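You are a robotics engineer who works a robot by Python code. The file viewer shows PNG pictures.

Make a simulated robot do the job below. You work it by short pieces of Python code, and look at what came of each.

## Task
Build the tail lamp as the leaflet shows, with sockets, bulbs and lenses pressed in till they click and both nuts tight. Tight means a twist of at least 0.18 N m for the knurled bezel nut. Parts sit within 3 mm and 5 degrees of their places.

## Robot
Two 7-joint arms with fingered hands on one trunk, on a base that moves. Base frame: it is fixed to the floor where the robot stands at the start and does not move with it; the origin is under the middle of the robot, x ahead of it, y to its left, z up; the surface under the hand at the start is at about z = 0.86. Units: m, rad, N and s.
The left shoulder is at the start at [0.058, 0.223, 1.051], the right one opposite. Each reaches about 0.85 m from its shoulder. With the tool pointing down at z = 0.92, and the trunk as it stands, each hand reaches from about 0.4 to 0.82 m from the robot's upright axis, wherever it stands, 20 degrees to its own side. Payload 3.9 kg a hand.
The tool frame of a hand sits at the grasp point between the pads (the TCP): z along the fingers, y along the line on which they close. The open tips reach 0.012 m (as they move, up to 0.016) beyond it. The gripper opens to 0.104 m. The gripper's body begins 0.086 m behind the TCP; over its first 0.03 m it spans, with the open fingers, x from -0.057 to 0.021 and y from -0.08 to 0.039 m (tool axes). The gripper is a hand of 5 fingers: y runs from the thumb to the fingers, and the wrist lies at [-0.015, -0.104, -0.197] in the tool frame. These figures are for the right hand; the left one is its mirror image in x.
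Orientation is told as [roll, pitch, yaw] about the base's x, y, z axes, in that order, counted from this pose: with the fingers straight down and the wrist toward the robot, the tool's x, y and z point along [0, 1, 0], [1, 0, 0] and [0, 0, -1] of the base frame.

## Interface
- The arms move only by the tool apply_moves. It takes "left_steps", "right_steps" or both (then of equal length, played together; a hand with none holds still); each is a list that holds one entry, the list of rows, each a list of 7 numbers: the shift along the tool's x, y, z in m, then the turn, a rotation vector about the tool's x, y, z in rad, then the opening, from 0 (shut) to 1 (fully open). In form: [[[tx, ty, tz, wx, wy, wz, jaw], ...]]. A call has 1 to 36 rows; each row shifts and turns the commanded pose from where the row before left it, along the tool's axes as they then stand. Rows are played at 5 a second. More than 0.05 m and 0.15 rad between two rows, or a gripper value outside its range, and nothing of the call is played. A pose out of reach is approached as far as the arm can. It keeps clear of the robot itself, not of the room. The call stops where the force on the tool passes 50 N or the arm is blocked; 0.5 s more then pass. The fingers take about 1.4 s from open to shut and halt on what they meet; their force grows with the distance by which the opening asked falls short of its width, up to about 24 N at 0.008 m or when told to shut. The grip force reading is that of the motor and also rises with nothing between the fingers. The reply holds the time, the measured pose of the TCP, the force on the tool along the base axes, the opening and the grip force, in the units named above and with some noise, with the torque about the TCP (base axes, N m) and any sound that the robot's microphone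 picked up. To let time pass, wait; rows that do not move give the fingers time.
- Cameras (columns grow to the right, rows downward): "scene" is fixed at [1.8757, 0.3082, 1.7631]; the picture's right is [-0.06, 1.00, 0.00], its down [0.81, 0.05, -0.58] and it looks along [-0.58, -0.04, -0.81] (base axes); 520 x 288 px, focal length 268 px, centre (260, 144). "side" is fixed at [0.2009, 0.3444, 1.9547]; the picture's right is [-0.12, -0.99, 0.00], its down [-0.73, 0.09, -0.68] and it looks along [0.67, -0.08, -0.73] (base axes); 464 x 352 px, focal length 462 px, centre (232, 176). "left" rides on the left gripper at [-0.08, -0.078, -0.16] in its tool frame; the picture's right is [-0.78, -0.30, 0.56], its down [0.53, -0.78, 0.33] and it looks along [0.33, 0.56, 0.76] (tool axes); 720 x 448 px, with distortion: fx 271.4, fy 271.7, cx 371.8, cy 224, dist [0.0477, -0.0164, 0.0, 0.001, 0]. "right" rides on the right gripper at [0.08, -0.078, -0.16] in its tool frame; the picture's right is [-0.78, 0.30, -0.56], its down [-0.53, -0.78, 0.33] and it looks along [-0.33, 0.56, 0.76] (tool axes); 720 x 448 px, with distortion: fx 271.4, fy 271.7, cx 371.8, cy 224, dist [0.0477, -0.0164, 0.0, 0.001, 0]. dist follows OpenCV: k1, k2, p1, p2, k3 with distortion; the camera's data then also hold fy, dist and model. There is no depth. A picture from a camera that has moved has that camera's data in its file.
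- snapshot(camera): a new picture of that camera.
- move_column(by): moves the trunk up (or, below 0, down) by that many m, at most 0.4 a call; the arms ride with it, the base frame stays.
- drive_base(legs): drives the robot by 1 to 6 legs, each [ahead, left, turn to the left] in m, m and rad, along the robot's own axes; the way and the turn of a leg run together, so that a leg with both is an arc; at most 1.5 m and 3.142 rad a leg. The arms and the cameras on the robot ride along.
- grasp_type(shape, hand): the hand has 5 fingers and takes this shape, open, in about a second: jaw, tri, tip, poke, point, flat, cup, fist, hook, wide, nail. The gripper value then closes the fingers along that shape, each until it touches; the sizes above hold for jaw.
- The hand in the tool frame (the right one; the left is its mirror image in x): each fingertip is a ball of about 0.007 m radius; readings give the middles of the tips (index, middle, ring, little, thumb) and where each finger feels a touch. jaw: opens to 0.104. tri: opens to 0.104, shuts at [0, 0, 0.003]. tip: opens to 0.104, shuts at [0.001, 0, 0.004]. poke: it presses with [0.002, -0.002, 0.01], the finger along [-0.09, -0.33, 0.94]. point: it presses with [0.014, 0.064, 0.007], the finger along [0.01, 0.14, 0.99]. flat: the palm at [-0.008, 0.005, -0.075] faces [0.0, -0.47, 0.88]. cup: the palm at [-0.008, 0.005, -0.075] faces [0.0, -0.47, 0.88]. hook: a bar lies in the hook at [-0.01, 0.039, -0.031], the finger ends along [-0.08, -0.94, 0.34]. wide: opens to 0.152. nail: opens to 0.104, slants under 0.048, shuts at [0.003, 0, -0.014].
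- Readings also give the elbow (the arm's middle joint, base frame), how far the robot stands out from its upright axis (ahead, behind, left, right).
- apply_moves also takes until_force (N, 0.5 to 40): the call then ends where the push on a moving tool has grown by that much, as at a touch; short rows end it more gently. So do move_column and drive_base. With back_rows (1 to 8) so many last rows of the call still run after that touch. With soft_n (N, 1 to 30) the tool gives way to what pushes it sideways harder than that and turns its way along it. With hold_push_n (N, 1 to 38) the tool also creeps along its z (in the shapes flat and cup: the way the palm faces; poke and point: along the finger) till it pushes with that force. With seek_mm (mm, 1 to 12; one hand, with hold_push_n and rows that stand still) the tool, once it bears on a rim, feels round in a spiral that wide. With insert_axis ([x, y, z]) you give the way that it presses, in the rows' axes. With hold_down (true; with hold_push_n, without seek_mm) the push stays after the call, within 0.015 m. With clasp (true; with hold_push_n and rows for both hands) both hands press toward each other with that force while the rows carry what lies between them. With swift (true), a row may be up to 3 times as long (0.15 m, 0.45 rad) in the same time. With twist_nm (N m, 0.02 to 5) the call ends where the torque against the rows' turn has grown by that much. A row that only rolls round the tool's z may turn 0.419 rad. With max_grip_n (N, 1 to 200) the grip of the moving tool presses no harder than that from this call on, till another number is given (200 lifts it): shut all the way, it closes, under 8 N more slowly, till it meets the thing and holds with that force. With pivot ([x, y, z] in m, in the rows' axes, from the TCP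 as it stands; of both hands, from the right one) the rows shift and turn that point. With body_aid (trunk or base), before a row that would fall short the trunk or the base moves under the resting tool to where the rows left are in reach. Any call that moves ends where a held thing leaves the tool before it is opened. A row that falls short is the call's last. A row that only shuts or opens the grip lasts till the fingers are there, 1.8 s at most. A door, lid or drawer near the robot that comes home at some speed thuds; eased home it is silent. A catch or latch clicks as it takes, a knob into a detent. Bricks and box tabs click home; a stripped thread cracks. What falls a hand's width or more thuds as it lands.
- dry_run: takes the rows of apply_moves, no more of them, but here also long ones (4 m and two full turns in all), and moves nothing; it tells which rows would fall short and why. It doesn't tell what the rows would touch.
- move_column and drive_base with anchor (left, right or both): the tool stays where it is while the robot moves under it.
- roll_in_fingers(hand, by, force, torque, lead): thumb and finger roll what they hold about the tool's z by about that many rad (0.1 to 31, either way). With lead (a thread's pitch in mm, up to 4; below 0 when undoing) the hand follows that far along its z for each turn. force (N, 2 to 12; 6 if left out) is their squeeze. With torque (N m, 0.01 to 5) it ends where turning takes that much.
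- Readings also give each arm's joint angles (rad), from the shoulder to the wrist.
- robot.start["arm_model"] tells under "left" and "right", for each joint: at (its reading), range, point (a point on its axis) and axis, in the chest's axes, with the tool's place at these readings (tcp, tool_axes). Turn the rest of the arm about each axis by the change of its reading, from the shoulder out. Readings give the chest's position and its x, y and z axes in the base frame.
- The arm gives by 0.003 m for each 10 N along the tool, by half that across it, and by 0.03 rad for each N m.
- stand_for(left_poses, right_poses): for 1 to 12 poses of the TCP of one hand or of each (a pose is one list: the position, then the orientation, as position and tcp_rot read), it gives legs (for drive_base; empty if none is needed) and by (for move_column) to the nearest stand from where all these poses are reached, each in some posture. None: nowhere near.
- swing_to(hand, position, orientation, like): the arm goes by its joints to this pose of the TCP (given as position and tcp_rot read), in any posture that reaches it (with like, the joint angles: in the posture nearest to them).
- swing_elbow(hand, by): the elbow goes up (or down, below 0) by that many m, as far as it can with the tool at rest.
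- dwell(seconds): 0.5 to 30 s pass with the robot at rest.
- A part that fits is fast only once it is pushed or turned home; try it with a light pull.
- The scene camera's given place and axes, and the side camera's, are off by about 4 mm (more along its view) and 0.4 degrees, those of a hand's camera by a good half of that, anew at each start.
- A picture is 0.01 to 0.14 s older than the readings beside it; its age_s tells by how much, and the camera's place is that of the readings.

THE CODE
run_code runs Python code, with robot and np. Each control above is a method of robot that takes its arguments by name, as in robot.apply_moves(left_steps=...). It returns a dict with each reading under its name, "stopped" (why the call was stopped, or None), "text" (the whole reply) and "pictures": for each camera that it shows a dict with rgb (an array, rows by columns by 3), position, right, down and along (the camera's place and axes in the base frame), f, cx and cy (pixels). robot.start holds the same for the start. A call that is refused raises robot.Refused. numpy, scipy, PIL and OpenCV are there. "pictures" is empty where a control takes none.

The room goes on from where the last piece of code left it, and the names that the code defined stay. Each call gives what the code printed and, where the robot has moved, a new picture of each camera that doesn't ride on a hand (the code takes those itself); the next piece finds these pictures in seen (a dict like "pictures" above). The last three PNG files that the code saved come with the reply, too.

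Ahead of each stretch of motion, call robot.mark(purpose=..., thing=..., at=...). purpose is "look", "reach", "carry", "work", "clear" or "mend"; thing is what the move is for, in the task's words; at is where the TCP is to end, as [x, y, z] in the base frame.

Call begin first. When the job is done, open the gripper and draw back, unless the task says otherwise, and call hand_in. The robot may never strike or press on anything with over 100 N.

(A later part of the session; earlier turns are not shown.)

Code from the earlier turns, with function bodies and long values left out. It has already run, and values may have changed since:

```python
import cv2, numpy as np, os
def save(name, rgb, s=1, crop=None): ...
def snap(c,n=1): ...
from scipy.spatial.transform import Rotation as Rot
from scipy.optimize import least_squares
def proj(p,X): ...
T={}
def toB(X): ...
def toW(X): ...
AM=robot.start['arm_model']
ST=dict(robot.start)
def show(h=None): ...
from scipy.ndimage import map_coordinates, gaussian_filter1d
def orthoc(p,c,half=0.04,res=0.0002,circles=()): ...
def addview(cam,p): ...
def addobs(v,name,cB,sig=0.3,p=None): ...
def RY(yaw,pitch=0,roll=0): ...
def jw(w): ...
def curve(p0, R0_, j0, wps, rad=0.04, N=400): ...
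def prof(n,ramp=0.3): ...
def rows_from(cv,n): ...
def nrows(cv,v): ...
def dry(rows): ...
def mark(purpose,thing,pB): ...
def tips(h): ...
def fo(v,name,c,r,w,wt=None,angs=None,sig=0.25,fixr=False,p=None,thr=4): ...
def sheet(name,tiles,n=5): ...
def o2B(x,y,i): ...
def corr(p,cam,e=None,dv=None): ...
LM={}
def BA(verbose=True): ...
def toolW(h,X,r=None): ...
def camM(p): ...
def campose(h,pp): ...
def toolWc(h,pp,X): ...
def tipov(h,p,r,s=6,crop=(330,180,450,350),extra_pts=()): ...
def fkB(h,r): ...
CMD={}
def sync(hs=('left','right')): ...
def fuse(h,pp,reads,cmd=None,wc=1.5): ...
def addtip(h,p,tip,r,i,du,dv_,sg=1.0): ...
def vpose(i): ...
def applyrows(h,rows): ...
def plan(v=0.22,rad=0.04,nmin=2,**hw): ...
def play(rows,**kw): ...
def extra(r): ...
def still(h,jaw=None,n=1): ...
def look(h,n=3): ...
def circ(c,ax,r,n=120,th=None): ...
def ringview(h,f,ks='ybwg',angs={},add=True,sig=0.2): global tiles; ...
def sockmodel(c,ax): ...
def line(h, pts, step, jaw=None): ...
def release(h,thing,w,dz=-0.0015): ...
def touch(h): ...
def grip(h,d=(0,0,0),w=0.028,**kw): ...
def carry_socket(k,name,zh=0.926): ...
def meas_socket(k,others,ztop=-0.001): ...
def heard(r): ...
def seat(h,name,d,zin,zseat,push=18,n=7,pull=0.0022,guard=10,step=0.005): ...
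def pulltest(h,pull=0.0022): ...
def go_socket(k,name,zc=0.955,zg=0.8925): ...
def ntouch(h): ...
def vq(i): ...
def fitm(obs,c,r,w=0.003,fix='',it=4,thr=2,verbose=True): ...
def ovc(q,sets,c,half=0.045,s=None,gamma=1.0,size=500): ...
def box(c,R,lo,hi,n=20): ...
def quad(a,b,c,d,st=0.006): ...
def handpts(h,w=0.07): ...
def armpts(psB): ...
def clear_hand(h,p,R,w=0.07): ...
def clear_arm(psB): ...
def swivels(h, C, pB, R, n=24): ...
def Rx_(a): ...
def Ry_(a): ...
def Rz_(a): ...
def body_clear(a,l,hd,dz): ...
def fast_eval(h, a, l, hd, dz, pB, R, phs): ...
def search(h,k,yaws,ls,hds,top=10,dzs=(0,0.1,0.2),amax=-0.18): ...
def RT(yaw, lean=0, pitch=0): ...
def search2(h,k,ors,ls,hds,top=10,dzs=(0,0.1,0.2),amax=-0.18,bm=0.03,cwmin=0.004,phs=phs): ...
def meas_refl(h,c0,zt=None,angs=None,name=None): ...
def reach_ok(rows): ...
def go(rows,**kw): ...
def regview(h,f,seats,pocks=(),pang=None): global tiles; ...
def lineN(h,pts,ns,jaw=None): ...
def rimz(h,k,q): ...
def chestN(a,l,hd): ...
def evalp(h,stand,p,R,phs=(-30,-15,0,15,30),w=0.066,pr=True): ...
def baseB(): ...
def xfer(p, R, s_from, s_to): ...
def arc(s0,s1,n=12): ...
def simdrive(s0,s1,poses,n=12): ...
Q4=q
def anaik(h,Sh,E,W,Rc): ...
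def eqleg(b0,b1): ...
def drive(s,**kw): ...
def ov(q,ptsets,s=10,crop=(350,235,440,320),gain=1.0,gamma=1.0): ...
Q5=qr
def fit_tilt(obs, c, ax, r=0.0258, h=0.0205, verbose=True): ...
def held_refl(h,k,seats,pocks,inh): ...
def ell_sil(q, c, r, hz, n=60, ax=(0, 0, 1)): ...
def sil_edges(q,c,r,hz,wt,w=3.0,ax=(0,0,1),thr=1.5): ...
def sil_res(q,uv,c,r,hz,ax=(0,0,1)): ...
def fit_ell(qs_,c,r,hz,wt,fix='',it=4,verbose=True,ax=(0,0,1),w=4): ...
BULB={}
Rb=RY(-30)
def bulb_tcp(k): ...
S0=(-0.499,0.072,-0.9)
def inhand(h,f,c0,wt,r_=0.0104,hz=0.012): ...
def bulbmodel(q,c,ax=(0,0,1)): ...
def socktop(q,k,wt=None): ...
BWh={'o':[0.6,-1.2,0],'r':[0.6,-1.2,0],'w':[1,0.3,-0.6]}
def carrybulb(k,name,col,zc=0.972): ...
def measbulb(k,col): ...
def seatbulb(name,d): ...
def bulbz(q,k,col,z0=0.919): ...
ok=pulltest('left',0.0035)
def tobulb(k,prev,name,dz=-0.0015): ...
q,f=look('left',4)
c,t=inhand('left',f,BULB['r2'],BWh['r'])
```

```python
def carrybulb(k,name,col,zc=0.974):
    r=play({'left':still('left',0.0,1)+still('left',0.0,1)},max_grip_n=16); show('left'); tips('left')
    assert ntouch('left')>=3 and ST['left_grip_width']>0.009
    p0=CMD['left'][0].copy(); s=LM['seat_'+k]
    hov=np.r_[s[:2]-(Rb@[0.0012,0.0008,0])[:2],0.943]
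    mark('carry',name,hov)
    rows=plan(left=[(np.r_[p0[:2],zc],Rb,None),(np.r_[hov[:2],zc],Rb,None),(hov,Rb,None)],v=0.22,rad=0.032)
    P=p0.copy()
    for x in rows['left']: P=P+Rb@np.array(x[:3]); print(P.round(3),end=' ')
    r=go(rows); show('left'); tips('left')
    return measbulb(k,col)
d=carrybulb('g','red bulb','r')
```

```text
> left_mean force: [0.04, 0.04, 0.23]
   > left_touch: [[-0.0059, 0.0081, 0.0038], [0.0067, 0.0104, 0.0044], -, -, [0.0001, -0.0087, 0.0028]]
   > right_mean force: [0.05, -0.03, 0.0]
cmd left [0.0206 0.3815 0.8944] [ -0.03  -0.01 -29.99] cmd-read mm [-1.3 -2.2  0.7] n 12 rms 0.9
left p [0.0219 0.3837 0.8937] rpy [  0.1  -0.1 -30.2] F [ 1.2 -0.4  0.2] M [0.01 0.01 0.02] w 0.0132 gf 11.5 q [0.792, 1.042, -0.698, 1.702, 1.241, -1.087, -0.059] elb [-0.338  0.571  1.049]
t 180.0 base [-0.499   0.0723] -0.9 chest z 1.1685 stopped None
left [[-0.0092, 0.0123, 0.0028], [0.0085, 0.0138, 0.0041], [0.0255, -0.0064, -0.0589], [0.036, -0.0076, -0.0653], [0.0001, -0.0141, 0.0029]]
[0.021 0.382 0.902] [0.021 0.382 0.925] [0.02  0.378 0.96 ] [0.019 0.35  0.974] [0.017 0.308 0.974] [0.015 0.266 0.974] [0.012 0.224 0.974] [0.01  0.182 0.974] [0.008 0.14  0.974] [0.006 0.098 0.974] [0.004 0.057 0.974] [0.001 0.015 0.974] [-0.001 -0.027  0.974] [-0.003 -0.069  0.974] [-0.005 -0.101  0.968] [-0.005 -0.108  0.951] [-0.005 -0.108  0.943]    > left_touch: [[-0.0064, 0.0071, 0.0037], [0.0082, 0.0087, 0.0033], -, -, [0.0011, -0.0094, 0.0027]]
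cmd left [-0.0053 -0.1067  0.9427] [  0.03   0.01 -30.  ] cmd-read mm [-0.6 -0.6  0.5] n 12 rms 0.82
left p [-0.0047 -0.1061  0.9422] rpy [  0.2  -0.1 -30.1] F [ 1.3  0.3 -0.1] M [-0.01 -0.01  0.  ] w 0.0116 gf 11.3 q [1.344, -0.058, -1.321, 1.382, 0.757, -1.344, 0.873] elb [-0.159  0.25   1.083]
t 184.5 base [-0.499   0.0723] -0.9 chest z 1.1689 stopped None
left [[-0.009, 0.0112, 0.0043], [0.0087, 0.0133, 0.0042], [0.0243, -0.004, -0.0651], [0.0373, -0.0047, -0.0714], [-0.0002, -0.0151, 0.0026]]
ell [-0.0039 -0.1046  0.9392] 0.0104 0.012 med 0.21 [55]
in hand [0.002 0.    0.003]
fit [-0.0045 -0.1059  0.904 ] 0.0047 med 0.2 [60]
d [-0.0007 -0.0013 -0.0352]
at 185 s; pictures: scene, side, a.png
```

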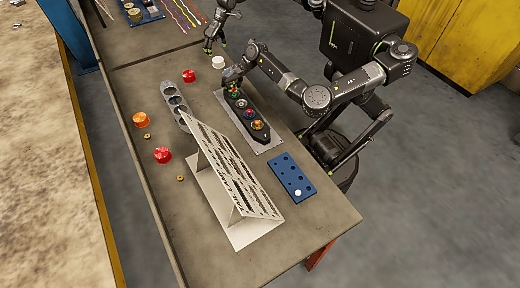

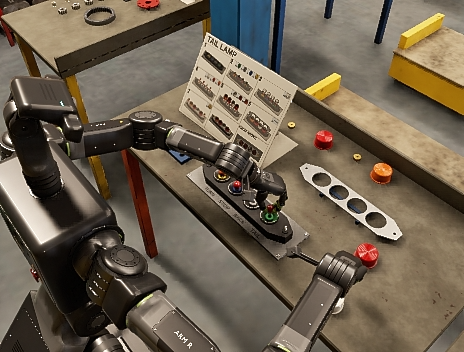

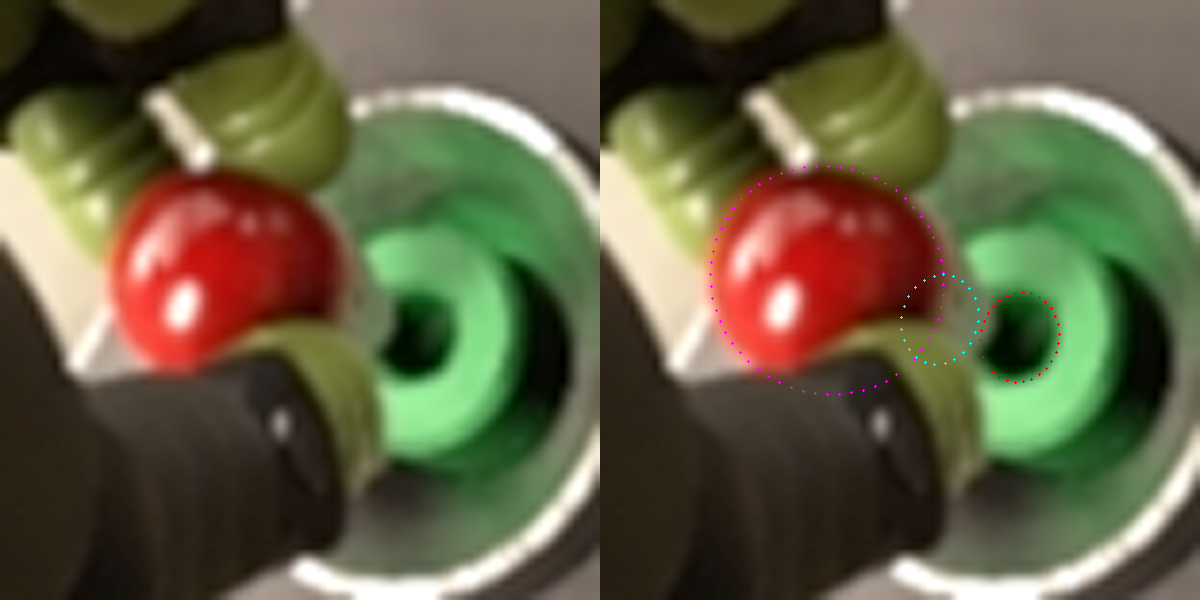

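```python
def seatbulb(name,d,dpin=None):
    p0=CMD['left'][0].copy(); xy=p0[:2]+np.array(d); xp=xy if dpin is None else p0[:2]+np.array(dpin)
    mark('carry',name,[*xy,0.9225])
    r=go({'left':line('left',[np.r_[xp,p0[2]-0.005],np.r_[xp,0.9275],np.r_[xy,0.9235]],[0.005,0.004,0.004])},until_force=4); show('left')
    h1=bool(heard(r))
    if r['stopped'] and CMD['left'][0][2]>0.9262 and not h1: print('EARLY'); return False
    mark('work',name,[*xy,0.920])
    r=play({'left':still('left',None,4 if h1 else 6)},hold_push_n=10); show('left')
    if not (h1 or heard(r)): print('NO CLICK'); return False
    return pulltest('left',0.003)
ok=seatbulb('red bulb',d,(0.0004,-0.0004)); print(ok)
q,f=look('left',6); X=bulbz(q,'g','r'); X=bulbz(q,'b','r')
save('a.png',q['rgb'],3,crop=(230,150,530,420))
```

```text
> left_touch: [[-0.0063, 0.0068, 0.004], [0.0074, 0.0092, 0.0036], -, -, [0.0011, -0.0086, 0.0035]]
cmd left [-0.0057 -0.1083  0.9239] [  0.03  -0.01 -30.  ] cmd-read mm [-1.7 -0.2 -1.7] n 12 rms 0.84
left p [-0.0041 -0.1081  0.9256] rpy [  0.2  -0.1 -30.1] F [ 0.3 -0.2 -0.2] M [-0.03 -0.02  0.01] w 0.0115 gf 11.1 q [1.457, -0.038, -1.515, 1.377, 0.873, -1.211, 0.991] elb [-0.152  0.254  1.117]
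t 186.3 base [-0.499   0.0723] -0.9 chest z 1.1682 stopped None
   > left_mean force: [0.18, 0.28, 6.88]
   > left_touch: [[-0.0052, 0.0068, 0.0043], [0.0091, 0.0085, 0.0038], -, -, [0.0017, -0.0102, 0.0029]]
   > right_mean force: [0.09, -0.12, -0.04]
   > heard: snap
cmd left [-0.0055 -0.1081  0.917 ] [  0.03  -0.01 -29.99] cmd-read mm [-0.5  1.1 -5. ] n 12 rms 0.84
left p [-0.005  -0.1091  0.922 ] rpy [  0.2  -0.5 -30.3] F [-1.7  0.7  9.7] M [0.04 0.02 0.06] w 0.0113 gf 16.4 q [1.45, -0.042, -1.517, 1.372, 0.864, -1.206, 0.991] elb [-0.153  0.256  1.11 ]
t 187.6 base [-0.499   0.0723] -0.9 chest z 1.1685 stopped None
   > left_mean force: [-0.37, 0.41, -2.84]
   > left_touch: [[-0.0059, 0.0069, 0.0029], [0.0071, 0.0089, 0.0045], -, -, [0.0014, -0.0085, 0.0038]]
   > right_mean force: [-0.03, 0.48, -0.04]
cmd left [-0.0055 -0.1081  0.9253] [  0.01  -0.02 -29.99] cmd-read mm [-0.8  0.4  1.8] n 12 rms 0.91
left p [-0.0047 -0.1085  0.9235] rpy [  0.2   0.1 -30.2] F [-0.7  0.8 -3.6] M [0.02 0.05 0.01] w 0.0116 gf 16.1 q [1.452, -0.04, -1.513, 1.377, 0.869, -1.215, 0.99] elb [-0.149  0.26   1.114]
t 189.0 base [-0.499   0.0723] -0.9 chest z 1.1673 stopped None
pull -2.84
True
g glass [-0.0039 -0.1061  0.921 ] miss [-0.0002  0.0008]
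b glass [-0.0039  0.034   0.9212] miss [-0.0006  0.0004]
at 189 s; pictures: scene, side, a.png
```

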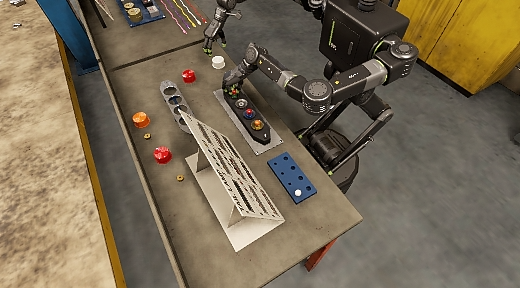

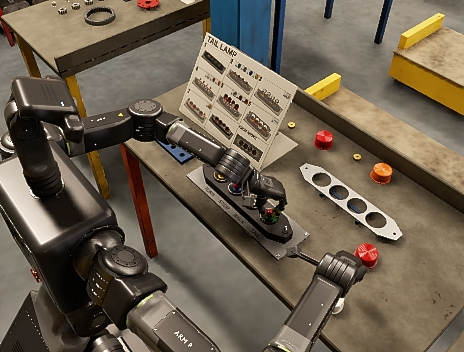

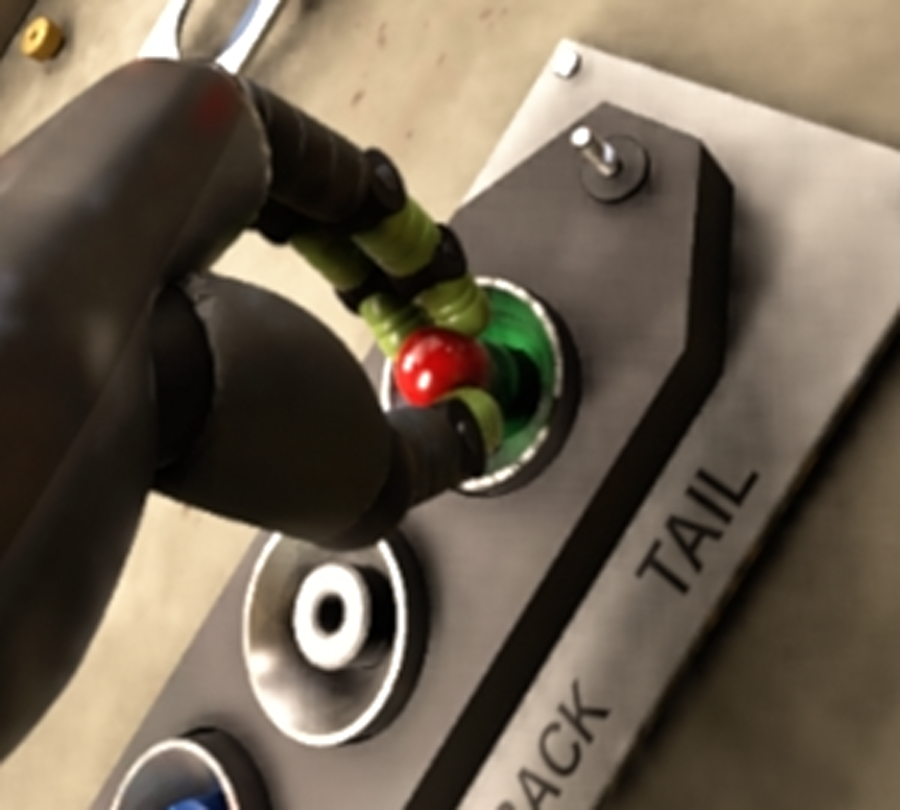

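```python
QG,FG=look('left',10); QR0,FR0=look('right',10)
save('b.png',QG['rgb'],2); save('c.png',QR0['rgb'],2)
BULB['w']=np.array([0.0222,0.4335,0.8923])
c,t=tobulb('w','red bulb','white bulb')
```

```text
cmd left [-0.0055 -0.108   0.9234] [  0.03  -0.03 -30.01] cmd-read mm [-0.7 -0.3  0.2] n 12 rms 1.2
[-0.005 -0.108  0.932] [-0.005 -0.103  0.952] [-0.004 -0.071  0.962] [-0.001 -0.026  0.962] [0.001 0.019 0.962] [0.003 0.064 0.962] [0.005 0.11  0.962] [0.008 0.155 0.962] [0.01  0.2   0.962] [0.012 0.245 0.962] [0.014 0.29  0.962] [0.017 0.336 0.962] [0.019 0.381 0.962] [0.021 0.422 0.958] [0.022 0.434 0.928] [0.022 0.434 0.903] [0.022 0.434 0.895] cmd left [0.0213 0.4341 0.895 ] [  0.01  -0.   -29.99] cmd-read mm [-0.4 -0.4  0.3] n 12 rms 0.96
left p [0.0217 0.4345 0.8947] rpy [  0.1  -0.1 -30.2] F [0.2 0.5 0.7] M [-0.03  0.01 -0.02] w 0.034 gf 0.1 q [1.339, 1.236, -1.44, 1.613, 1.583, -0.801, -0.182] elb [-0.345  0.597  1.134]
t 194.6 base [-0.499   0.0723] -0.9 chest z 1.1657 stopped None
left [[-0.0093, 0.025, 0.0039], [0.0077, 0.026, 0.0037], [0.0245, -0.0071, -0.0554], [0.0357, -0.0078, -0.0619], [-0.0002, -0.0251, 0.0032]]
ell [0.0219 0.4343 0.8923] 0.0104 0.012 med 0.27 [60]
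[0.0219 0.4343 0.8923] [0.0003 0.0004 0.0026]
at 195 s; pictures: scene, side, b.png, c.png, a.png
```

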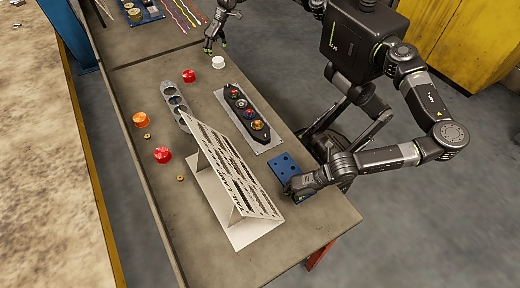

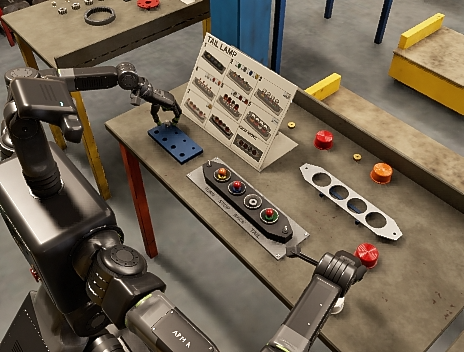

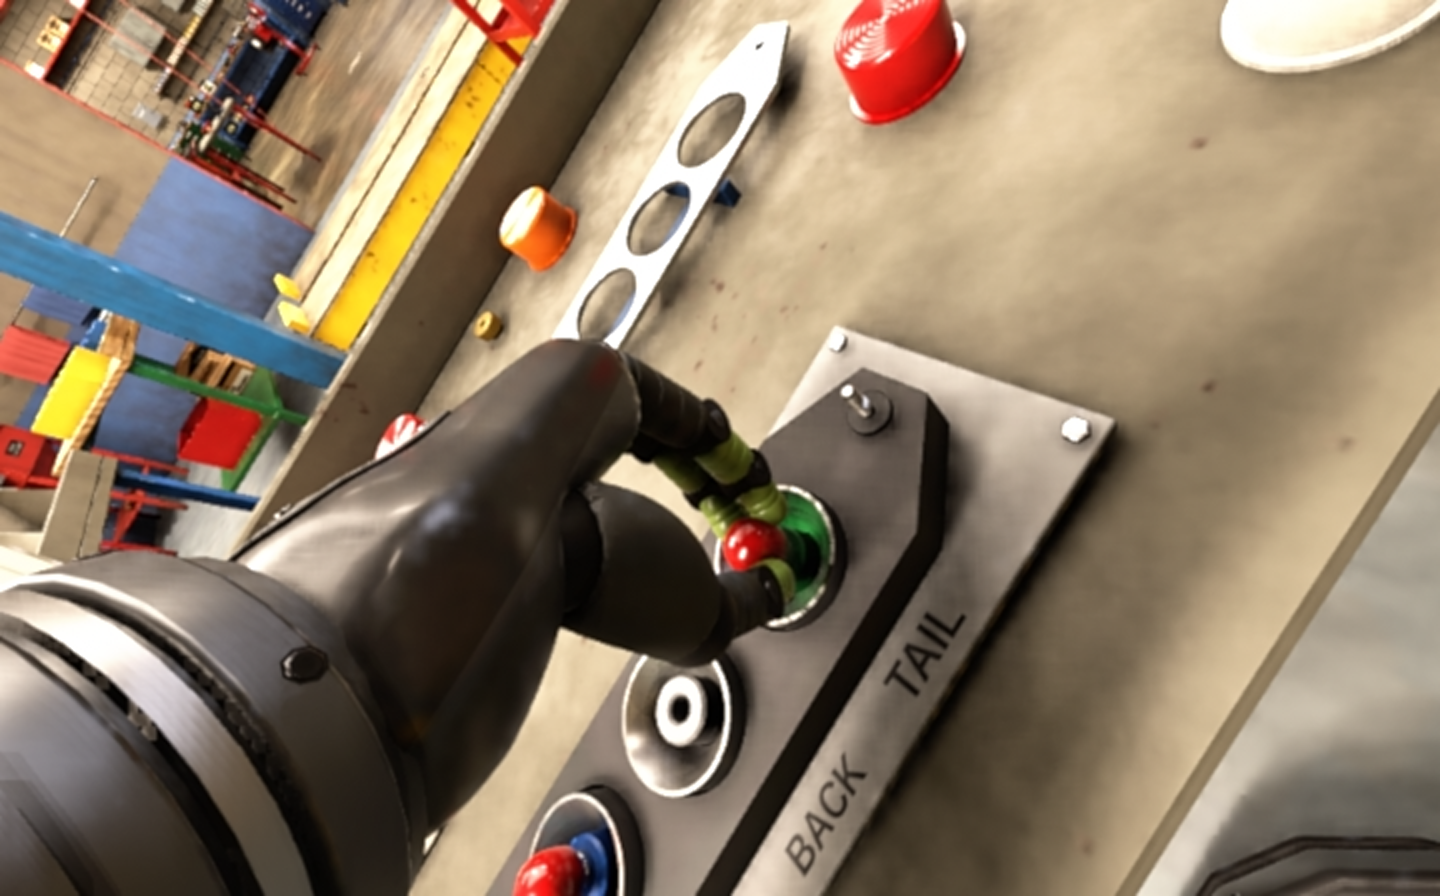

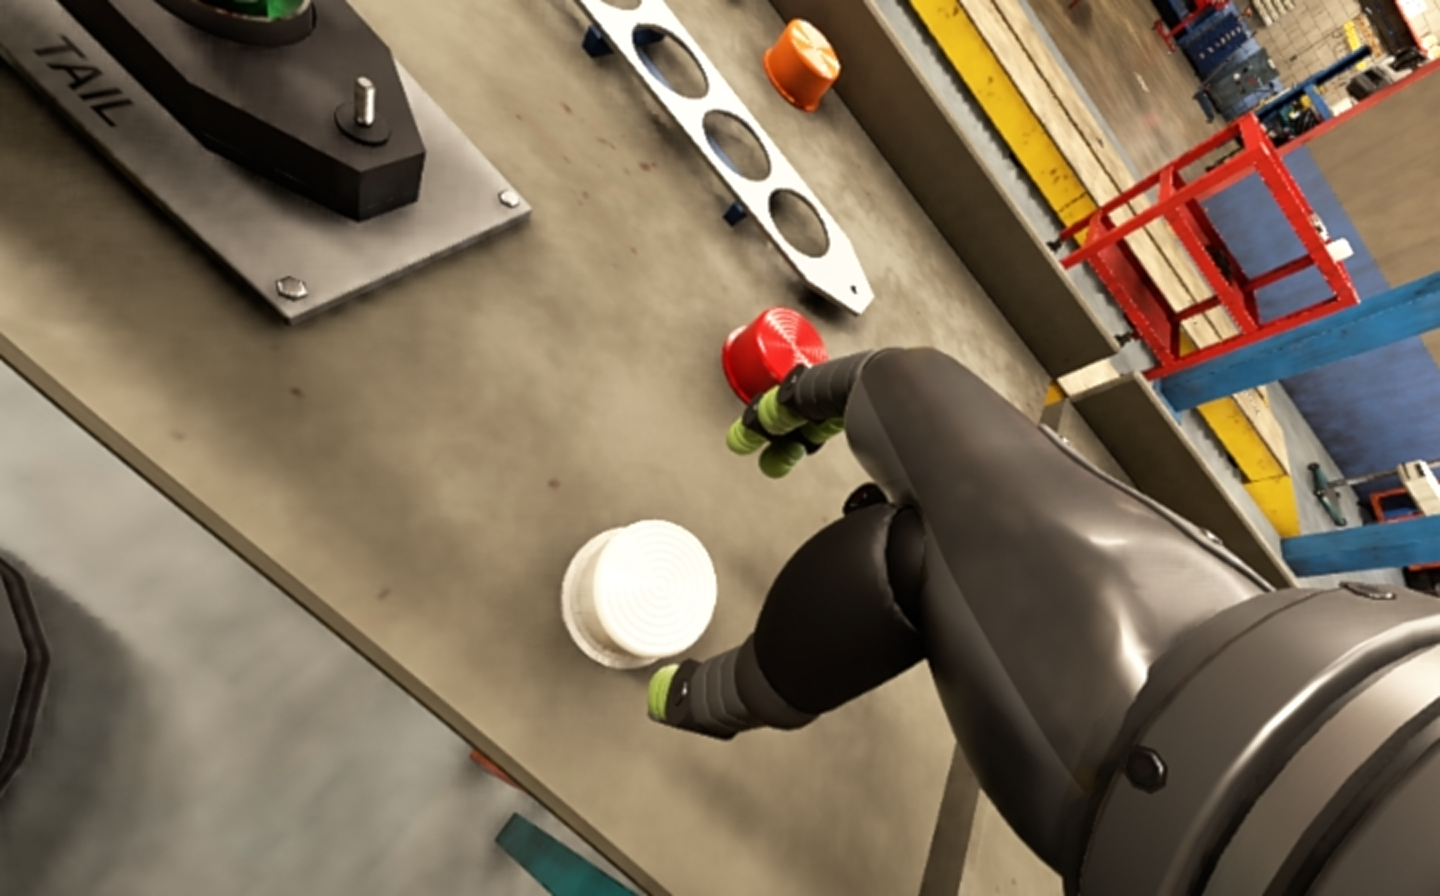

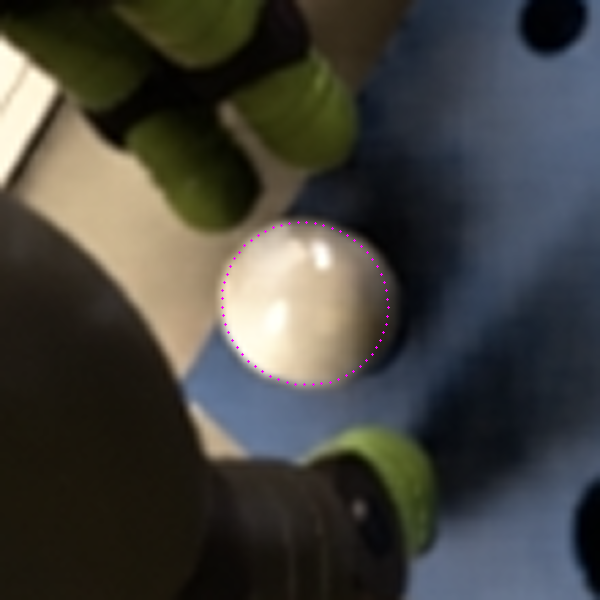

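```python
d=carrybulb('w','white bulb','w')
```

```text
> left_mean force: [-0.17, -0.25, 0.05]
   > left_touch: [[-0.0058, 0.0082, 0.004], [0.0068, 0.01, 0.0053], -, -, [0.0014, -0.0089, 0.0028]]
   > right_mean force: [-0.16, -0.03, -0.03]
cmd left [0.0212 0.434  0.8949] [  0.02  -0.01 -30.  ] cmd-read mm [-0.3 -0.3  0.4] n 12 rms 0.89
left p [0.0216 0.4343 0.8945] rpy [  0.1  -0.1 -30.3] F [-0.3  0.2 -0.1] M [-0.02 -0.01 -0.01] w 0.0123 gf 12.4 q [1.339, 1.236, -1.44, 1.613, 1.581, -0.801, -0.182] elb [-0.345  0.597  1.134]
t 196.1 base [-0.499   0.0723] -0.9 chest z 1.1657 stopped None
left [[-0.0094, 0.0118, 0.004], [0.0092, 0.0129, 0.0048], [0.0247, -0.0069, -0.0589], [0.0361, -0.0079, -0.0646], [0.0001, -0.0138, 0.0021]]
[0.021 0.434 0.903] [0.021 0.434 0.927] [0.021 0.429 0.962] [0.019 0.397 0.974] [0.017 0.353 0.974] [0.014 0.31  0.974] [0.012 0.266 0.974] [0.01  0.222 0.974] [0.007 0.179 0.974] [0.005 0.135 0.974] [0.002 0.091 0.974] [0.    0.048 0.974] [-0.002  0.004  0.974] [-0.004 -0.031  0.968] [-0.005 -0.038  0.951] [-0.005 -0.038  0.943]    > left_touch: [[-0.0058, 0.0095, 0.0029], [0.0061, 0.0096, 0.0053], -, -, [0.0009, -0.0082, 0.0029]]
cmd left [-0.0044 -0.0374  0.9429] [ -0.01   0.01 -30.01] cmd-read mm [-2.1 -0.4 -1.1] n 12 rms 0.86
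left p [-0.0023 -0.0371  0.944 ] rpy [  0.2  -0.1 -30.3] F [-0.3  0.3 -0.5] M [-0.01 -0.    0.  ] w 0.0107 gf 15.6 q [1.513, 0.173, -1.52, 1.59, 0.939, -1.218, 0.991] elb [-0.148  0.329  1.134]
t 200.4 base [-0.499   0.0723] -0.9 chest z 1.1681 stopped None
left [[-0.0094, 0.0118, 0.004], [0.0092, 0.0129, 0.0048], [0.0242, -0.0044, -0.0648], [0.0376, -0.0047, -0.0705], [0.0001, -0.0138, 0.0021]]
ell [-0.0023 -0.0358  0.9407] 0.0104 0.012 med 0.65 [46]
in hand [ 0.0021 -0.0001  0.003 ]
fit [-0.0038 -0.0365  0.9053] 0.0049 med 0.2 [60]
d [-0.0015 -0.0007 -0.0353]
at 200 s; pictures: scene, side, a.png
```

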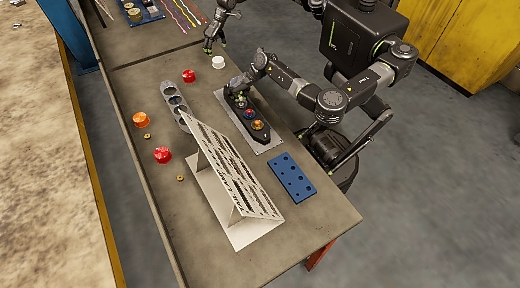

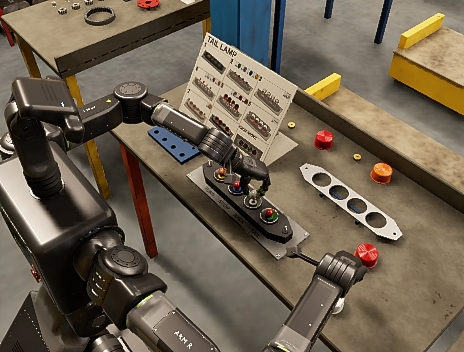

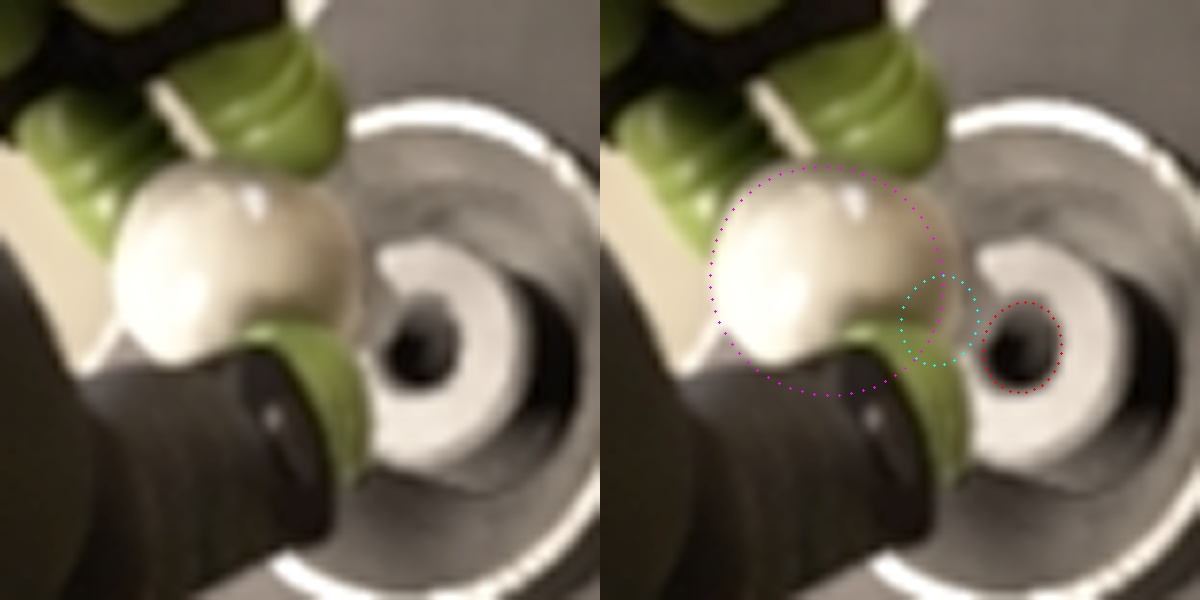

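```python
ok=seatbulb('white bulb',(-0.001,-0.0003),(0.0003,0.0007)); print(ok)
q,f=look('left',8); X=bulbz(q,'w','w'); X=bulbz(q,'b','r'); X=bulbz(q,'g','r'); QW,FW=q,f
save('a.png',q['rgb'],2)
```

```text
> left_touch: [[-0.0068, 0.0083, 0.003], [0.0061, 0.0099, 0.0048], -, -, [0.0012, -0.0095, 0.0033]]
   > heard: snap
cmd left [-0.0052 -0.0381  0.9237] [ -0.02   0.01 -30.02] cmd-read mm [-1.5  0.1 -0.2] n 12 rms 0.94
left p [-0.0037 -0.0381  0.9239] rpy [  0.2  -0.1 -30.2] F [1.9 1.  2.4] M [ 0.04  0.01 -0.02] w 0.0108 gf 16.2 q [1.478, 0.175, -1.539, 1.592, 0.897, -1.199, 1.007] elb [-0.153  0.329  1.123]
t 202.3 base [-0.4989  0.0724] -0.9 chest z 1.1682 stopped None
   > left_mean force: [1.45, 0.05, 6.55]
   > left_touch: [[-0.0064, 0.0078, 0.0025], [0.0058, 0.0095, 0.0038], -, -, [0.002, -0.0094, 0.0029]]
   > right_mean force: [-0.35, 0.13, 0.1]
cmd left [-0.0056 -0.0376  0.9182] [ -0.     0.03 -30.02] cmd-read mm [-0.4 -0.3 -4.9] n 12 rms 0.85
left p [-0.0052 -0.0373  0.9231] rpy [  0.2  -0.4 -30.1] F [-0.3  1.4  9.2] M [ 0.04 -0.    0.01] w 0.0107 gf 16.1 q [1.475, 0.173, -1.539, 1.59, 0.892, -1.197, 1.009] elb [-0.146  0.326  1.122]
t 203.3 base [-0.4989  0.0724] -0.9 chest z 1.1684 stopped None
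   > left_mean force: [1.09, 0.03, -3.16]
   > left_touch: [[-0.0059, 0.0092, 0.0034], [0.0054, 0.0109, 0.0053], -, -, [0.0011, -0.0094, 0.0025]]
   > right_mean force: [-0.13, -0.11, -0.13]
cmd left [-0.0055 -0.0377  0.9269] [ -0.03  -0.01 -30.03] cmd-read mm [-0.1 -1.4  2.4] n 12 rms 0.9
left p [-0.0054 -0.0363  0.9245] rpy [  0.2  -0.1 -30.1] F [ 0.6  2.2 -4.1] M [ 0.02 -0.04  0.04] w 0.0103 gf 16.4 q [1.478, 0.175, -1.536, 1.595, 0.899, -1.204, 1.007] elb [-0.149  0.324  1.119]
t 204.7 base [-0.499   0.0723] -0.9 chest z 1.1657 stopped None
pull -3.16
True
w glass [-0.0036 -0.0361  0.9207] miss [-0.0002  0.0009]
b glass [-0.0039  0.0343  0.92  ] miss [-0.0006  0.0006]
g glass [-0.0036 -0.1067  0.9194] miss [0.0001 0.0002]
at 205 s; pictures: scene, side, a.png
```

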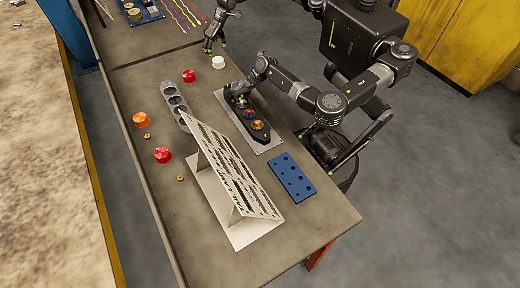

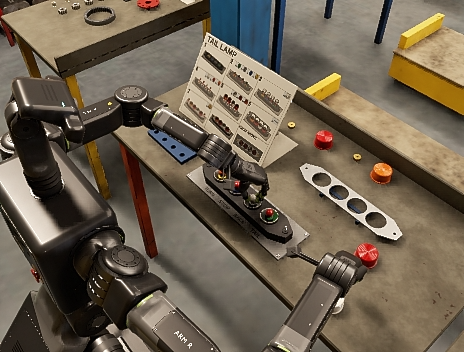

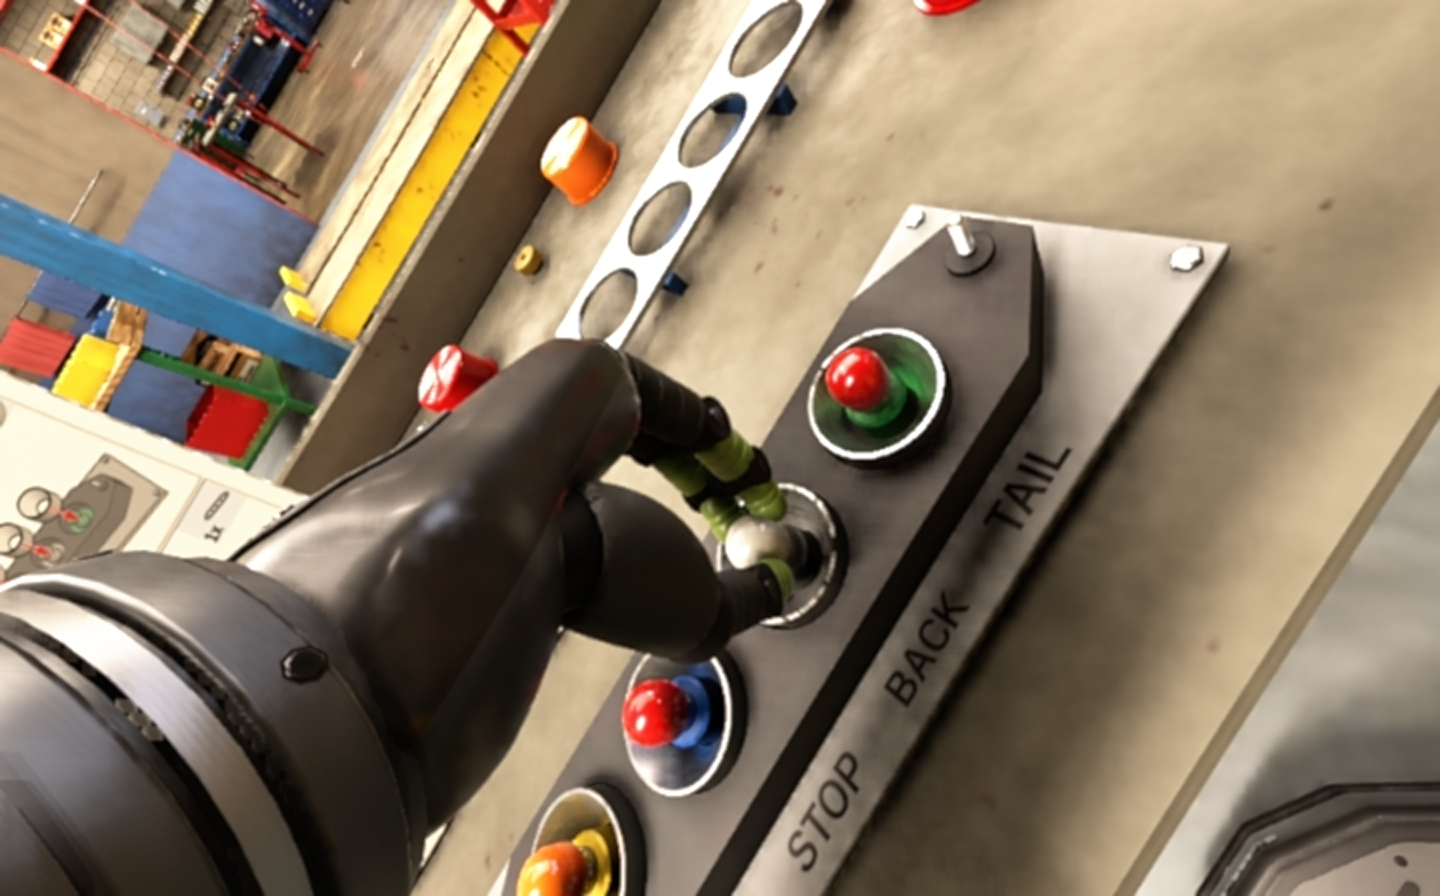

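```python
print({k:np.round(v,4).tolist() for k,v in T.items()})
qd=corr(snap('side',12),'side'); qs=corr(snap('scene',12),'scene')
ax=[0,0,1]
def lensmod(c,rt=0.0275,rf=0.031,zt=0.894): return [circ([c[0],c[1],zt],ax,rt,60),circ([c[0],c[1],0.862],ax,rf,60)]
LEN={k:np.array(T['lens_'+k][:2],float) for k in ['w','r1','o','r2']} if 'lens_w' in T else None
print(LEN)
```

```text
{'ring_y': [1.1689, 0.2539, 0.8908], 'ring_b': [1.1111, 0.2145, 0.8915], 'ring_w': [1.0532, 0.1754, 0.8916], 'ring_g': [0.9945, 0.1365, 0.8904], 'sock_w': [1.3045, 0.3735, 0.893], 'sock_y': [1.3473, 0.4019, 0.8925], 'sock_g': [1.388, 0.4297, 0.8919], 'sock_b': [1.4299, 0.4572, 0.8928], 'bulb_o': [0.0222, 0.2834, 0.8929], 'bulb_r1': [0.0222, 0.3341, 0.8926], 'bulb_r2': [0.0229, 0.3845, 0.8918], 'bulb_w': [0.0232, 0.435, 0.8922], 'refl_L': [1.5265, 0.4962, 0.8799], 'refl_R': [0.8284, 0.0855, 0.8785], 'lens_w': [-0.0544, -0.3863, 0.8945], 'lens_r1': [0.1174, -0.3616, 0.8961], 'lens_o': [0.4041, -0.2018, 0.8926], 'lens_r2': [0.3833, 0.024, 0.8932], 'nut1': [0.4086, -0.1023, 0.8754], 'nut2': [0.3612, 0.1537, 0.8736], 'tcorner': [-0.1297, 0.6159, 0.8558], 'plate_fl': [1.2221, 0.3653, 0.867], 'plate_fr': [0.8721, 0.1312, 0.8688], 'plate_br': [0.9443, 0.0254, 0.8672], 'plate_bl': [1.2916, 0.2604, 0.8655], 'leaf_tl': [0.2629, 0.4922, 1.1253], 'leaf_tr': [0.2726, 0.0737, 1.1248], 'leaf_bl': [0.1121, 0.4888, 0.8669], 'leaf_backr': [0.3151, 0.0741, 0.859], 'studL': [-0.0015, 0.1688, 0.917], 'studR': [-0.0039, -0.1712, 0.9173], 'refl_3': [0.3959, 0.2394, 0.881], 'refl_4': [0.4149, 0.4048, 0.881]}
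{'w': array([-0.0544, -0.3863]), 'r1': array([ 0.1174, -0.3616]), 'o': array([ 0.4041, -0.2018]), 'r2': array([0.3833, 0.024 ])}
at 205 s; pictures: none, as the robot has not moved
```

```python
tl=[]
for k,views in [('w',[QR0,qd,qs]),('r1',[QR0,QG,qd]),('o',[QG,QW,qd]),('r2',[Q5,Q4,qd])]:
    for q in views: tl.append(ovc(q,lensmod(LEN[k]),np.r_[LEN[k],0.878],0.045,size=400))
sheet('a.png',tl,3)
```

```text
at 205 s; pictures: a.png
```

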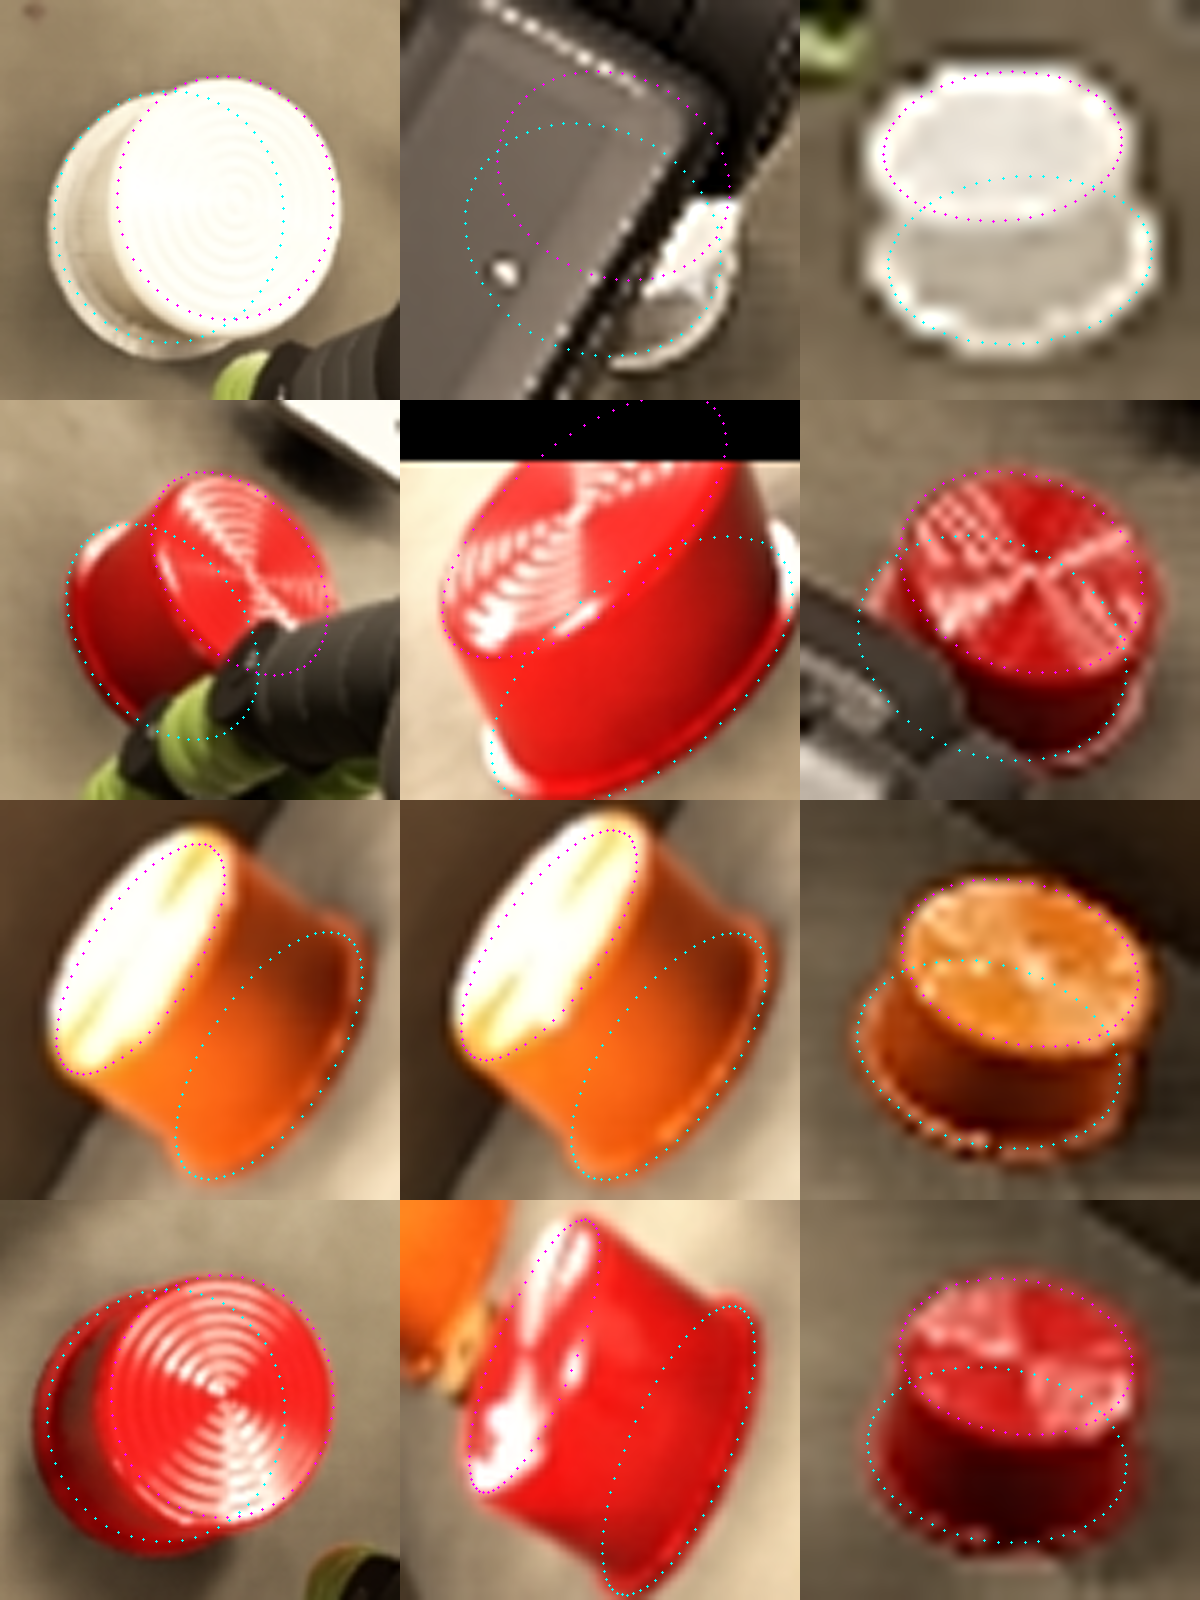

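```python
def lens_pts(q,c,rt,rf,h,ax=(0,0,1),n=30,far=80,near=100):
    # c = centre of the flange's underside; outline: far arc of the top, near arc of the flange
    ax=np.array(ax,float); ax/=np.linalg.norm(ax); o=toB(q['position'])-c; e1=o-ax*(o@ax); e1/=np.linalg.norm(e1); e2=np.cross(ax,e1)
    t1=np.radians(np.linspace(180-far,180+far,n))[:,None]; t2=np.radians(np.linspace(-near,near,n))[:,None]
    A=c+h*ax+rt*(np.cos(t1)*e1+np.sin(t1)*e2); B=c+0.0007*ax+rf*(np.cos(t2)*e1+np.sin(t2)*e2)
    return A,B
def arc_edges(q,X,cen,w,wt=None,thr=3):
    uv=proj(q,toW(X)); tg=np.gradient(uv,axis=0); nn=np.stack([tg[:,1],-tg[:,0]],-1); nn/=np.linalg.norm(nn,axis=1,keepdims=True)
    m=proj(q,toW(cen))[0]; nn*=np.sign(np.sum((uv-m)*nn,1))[:,None]
    t=np.arange(-w,w+1e-6,0.1); Pp=uv[:,None]+t[None,:,None]*nn[:,None]-0.5; img=q['rgb'].astype(np.float32)
    S=np.stack([map_coordinates(img[...,i],[Pp[...,1],Pp[...,0]],order=1,mode='nearest') for i in range(3)],-1)
    G=gaussian_filter1d(S,5,axis=1,order=1,mode='nearest')*10; g=np.linalg.norm(G,axis=-1) if wt is None else -(G@np.array(wt,float))
    k=g.argmax(1); H,W=img.shape[:2]; ok=(k>1)&(k<len(t)-2)&(g.max(1)>thr)&(uv[:,0]>3)&(uv[:,0]<W-3)&(uv[:,1]>3)&(uv[:,1]<H-3)
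    return Pp[np.arange(len(k)),k]+0.5,nn,ok
def fit_lenses(obs,C,dims,fixd=False,w=3,it=4,z0=0.860):
    ks=list(obs); x=np.r_[np.concatenate([C[k] for k in ks]),dims]; d0=np.array(dims)
    def model(x,i,q): return lens_pts(q,np.r_[x[2*i:2*i+2],z0],*(d0 if fixd else x[-3:]))
    for _ in range(it):
        E=[]
        for i,k in enumerate(ks):
            for q,wt,sg in obs[k]:
                A,B=model(x,i,q); c=np.r_[x[2*i:2*i+2],z0]
                E.append((i,q,sg,arc_edges(q,A,c+[0,0,x[-1]],w,wt),arc_edges(q,B,c,w,wt)))
        def f(x):
            r=[(x[-3:]-d0)*10]
            for i,q,sg,*ee in E:
                for X,(uv,nn,ok) in zip(model(x,i,q),ee): r.append((np.sum((proj(q,toW(X))-uv)*nn,1)/sg)[ok])
            return np.concatenate(r)
        s=least_squares(f,x,loss='cauchy',f_scale=0.5,x_scale=0.001); x=s.x; w=max(1.5,w*0.7)
    print('med',np.median(np.abs(s.fun)).round(2),x[-3:].round(4)); return {k:x[2*i:2*i+2] for i,k in enumerate(ks)},x[-3:]
WR=[0.7,-1,0]; WO=[1,0,-1]; WW=[1,1,1]
obs={'w':[(QR0,WW,1),(qs,WW,2)],'r1':[(QR0,WR,1),(QG,WR,1),(qd,WR,2),(qs,WR,2)],'o':[(QG,WO,1),(QW,WO,1),(QR0,WO,1),(qd,WO,2),(qs,WO,2)],'r2':[(Q5,WR,1),(Q4,WR,1),(qd,WR,2),(qs,WR,2)]}
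LEN2,LD=fit_lenses(obs,LEN,[0.029,0.0325,0.033]); print(LEN2)
tl=[]
for k,views in [('w',[QR0,qd,qs]),('r1',[QR0,QG,qd]),('o',[QG,QW,qd]),('r2',[Q5,Q4,qd])]:
    for q in views: tl.append(ovc(q,list(lens_pts(q,np.r_[LEN2[k],0.86],*LD)),np.r_[LEN[k],0.878],0.045,size=400))
sheet('a.png',tl,3)
```

```text
med 0.16 [0.0291 0.0326 0.0334]
{'w': array([-0.0554, -0.3884]), 'r1': array([ 0.1187, -0.3638]), 'o': array([ 0.4064, -0.2032]), 'r2': array([0.3836, 0.0221])}
at 205 s; pictures: a.png
```

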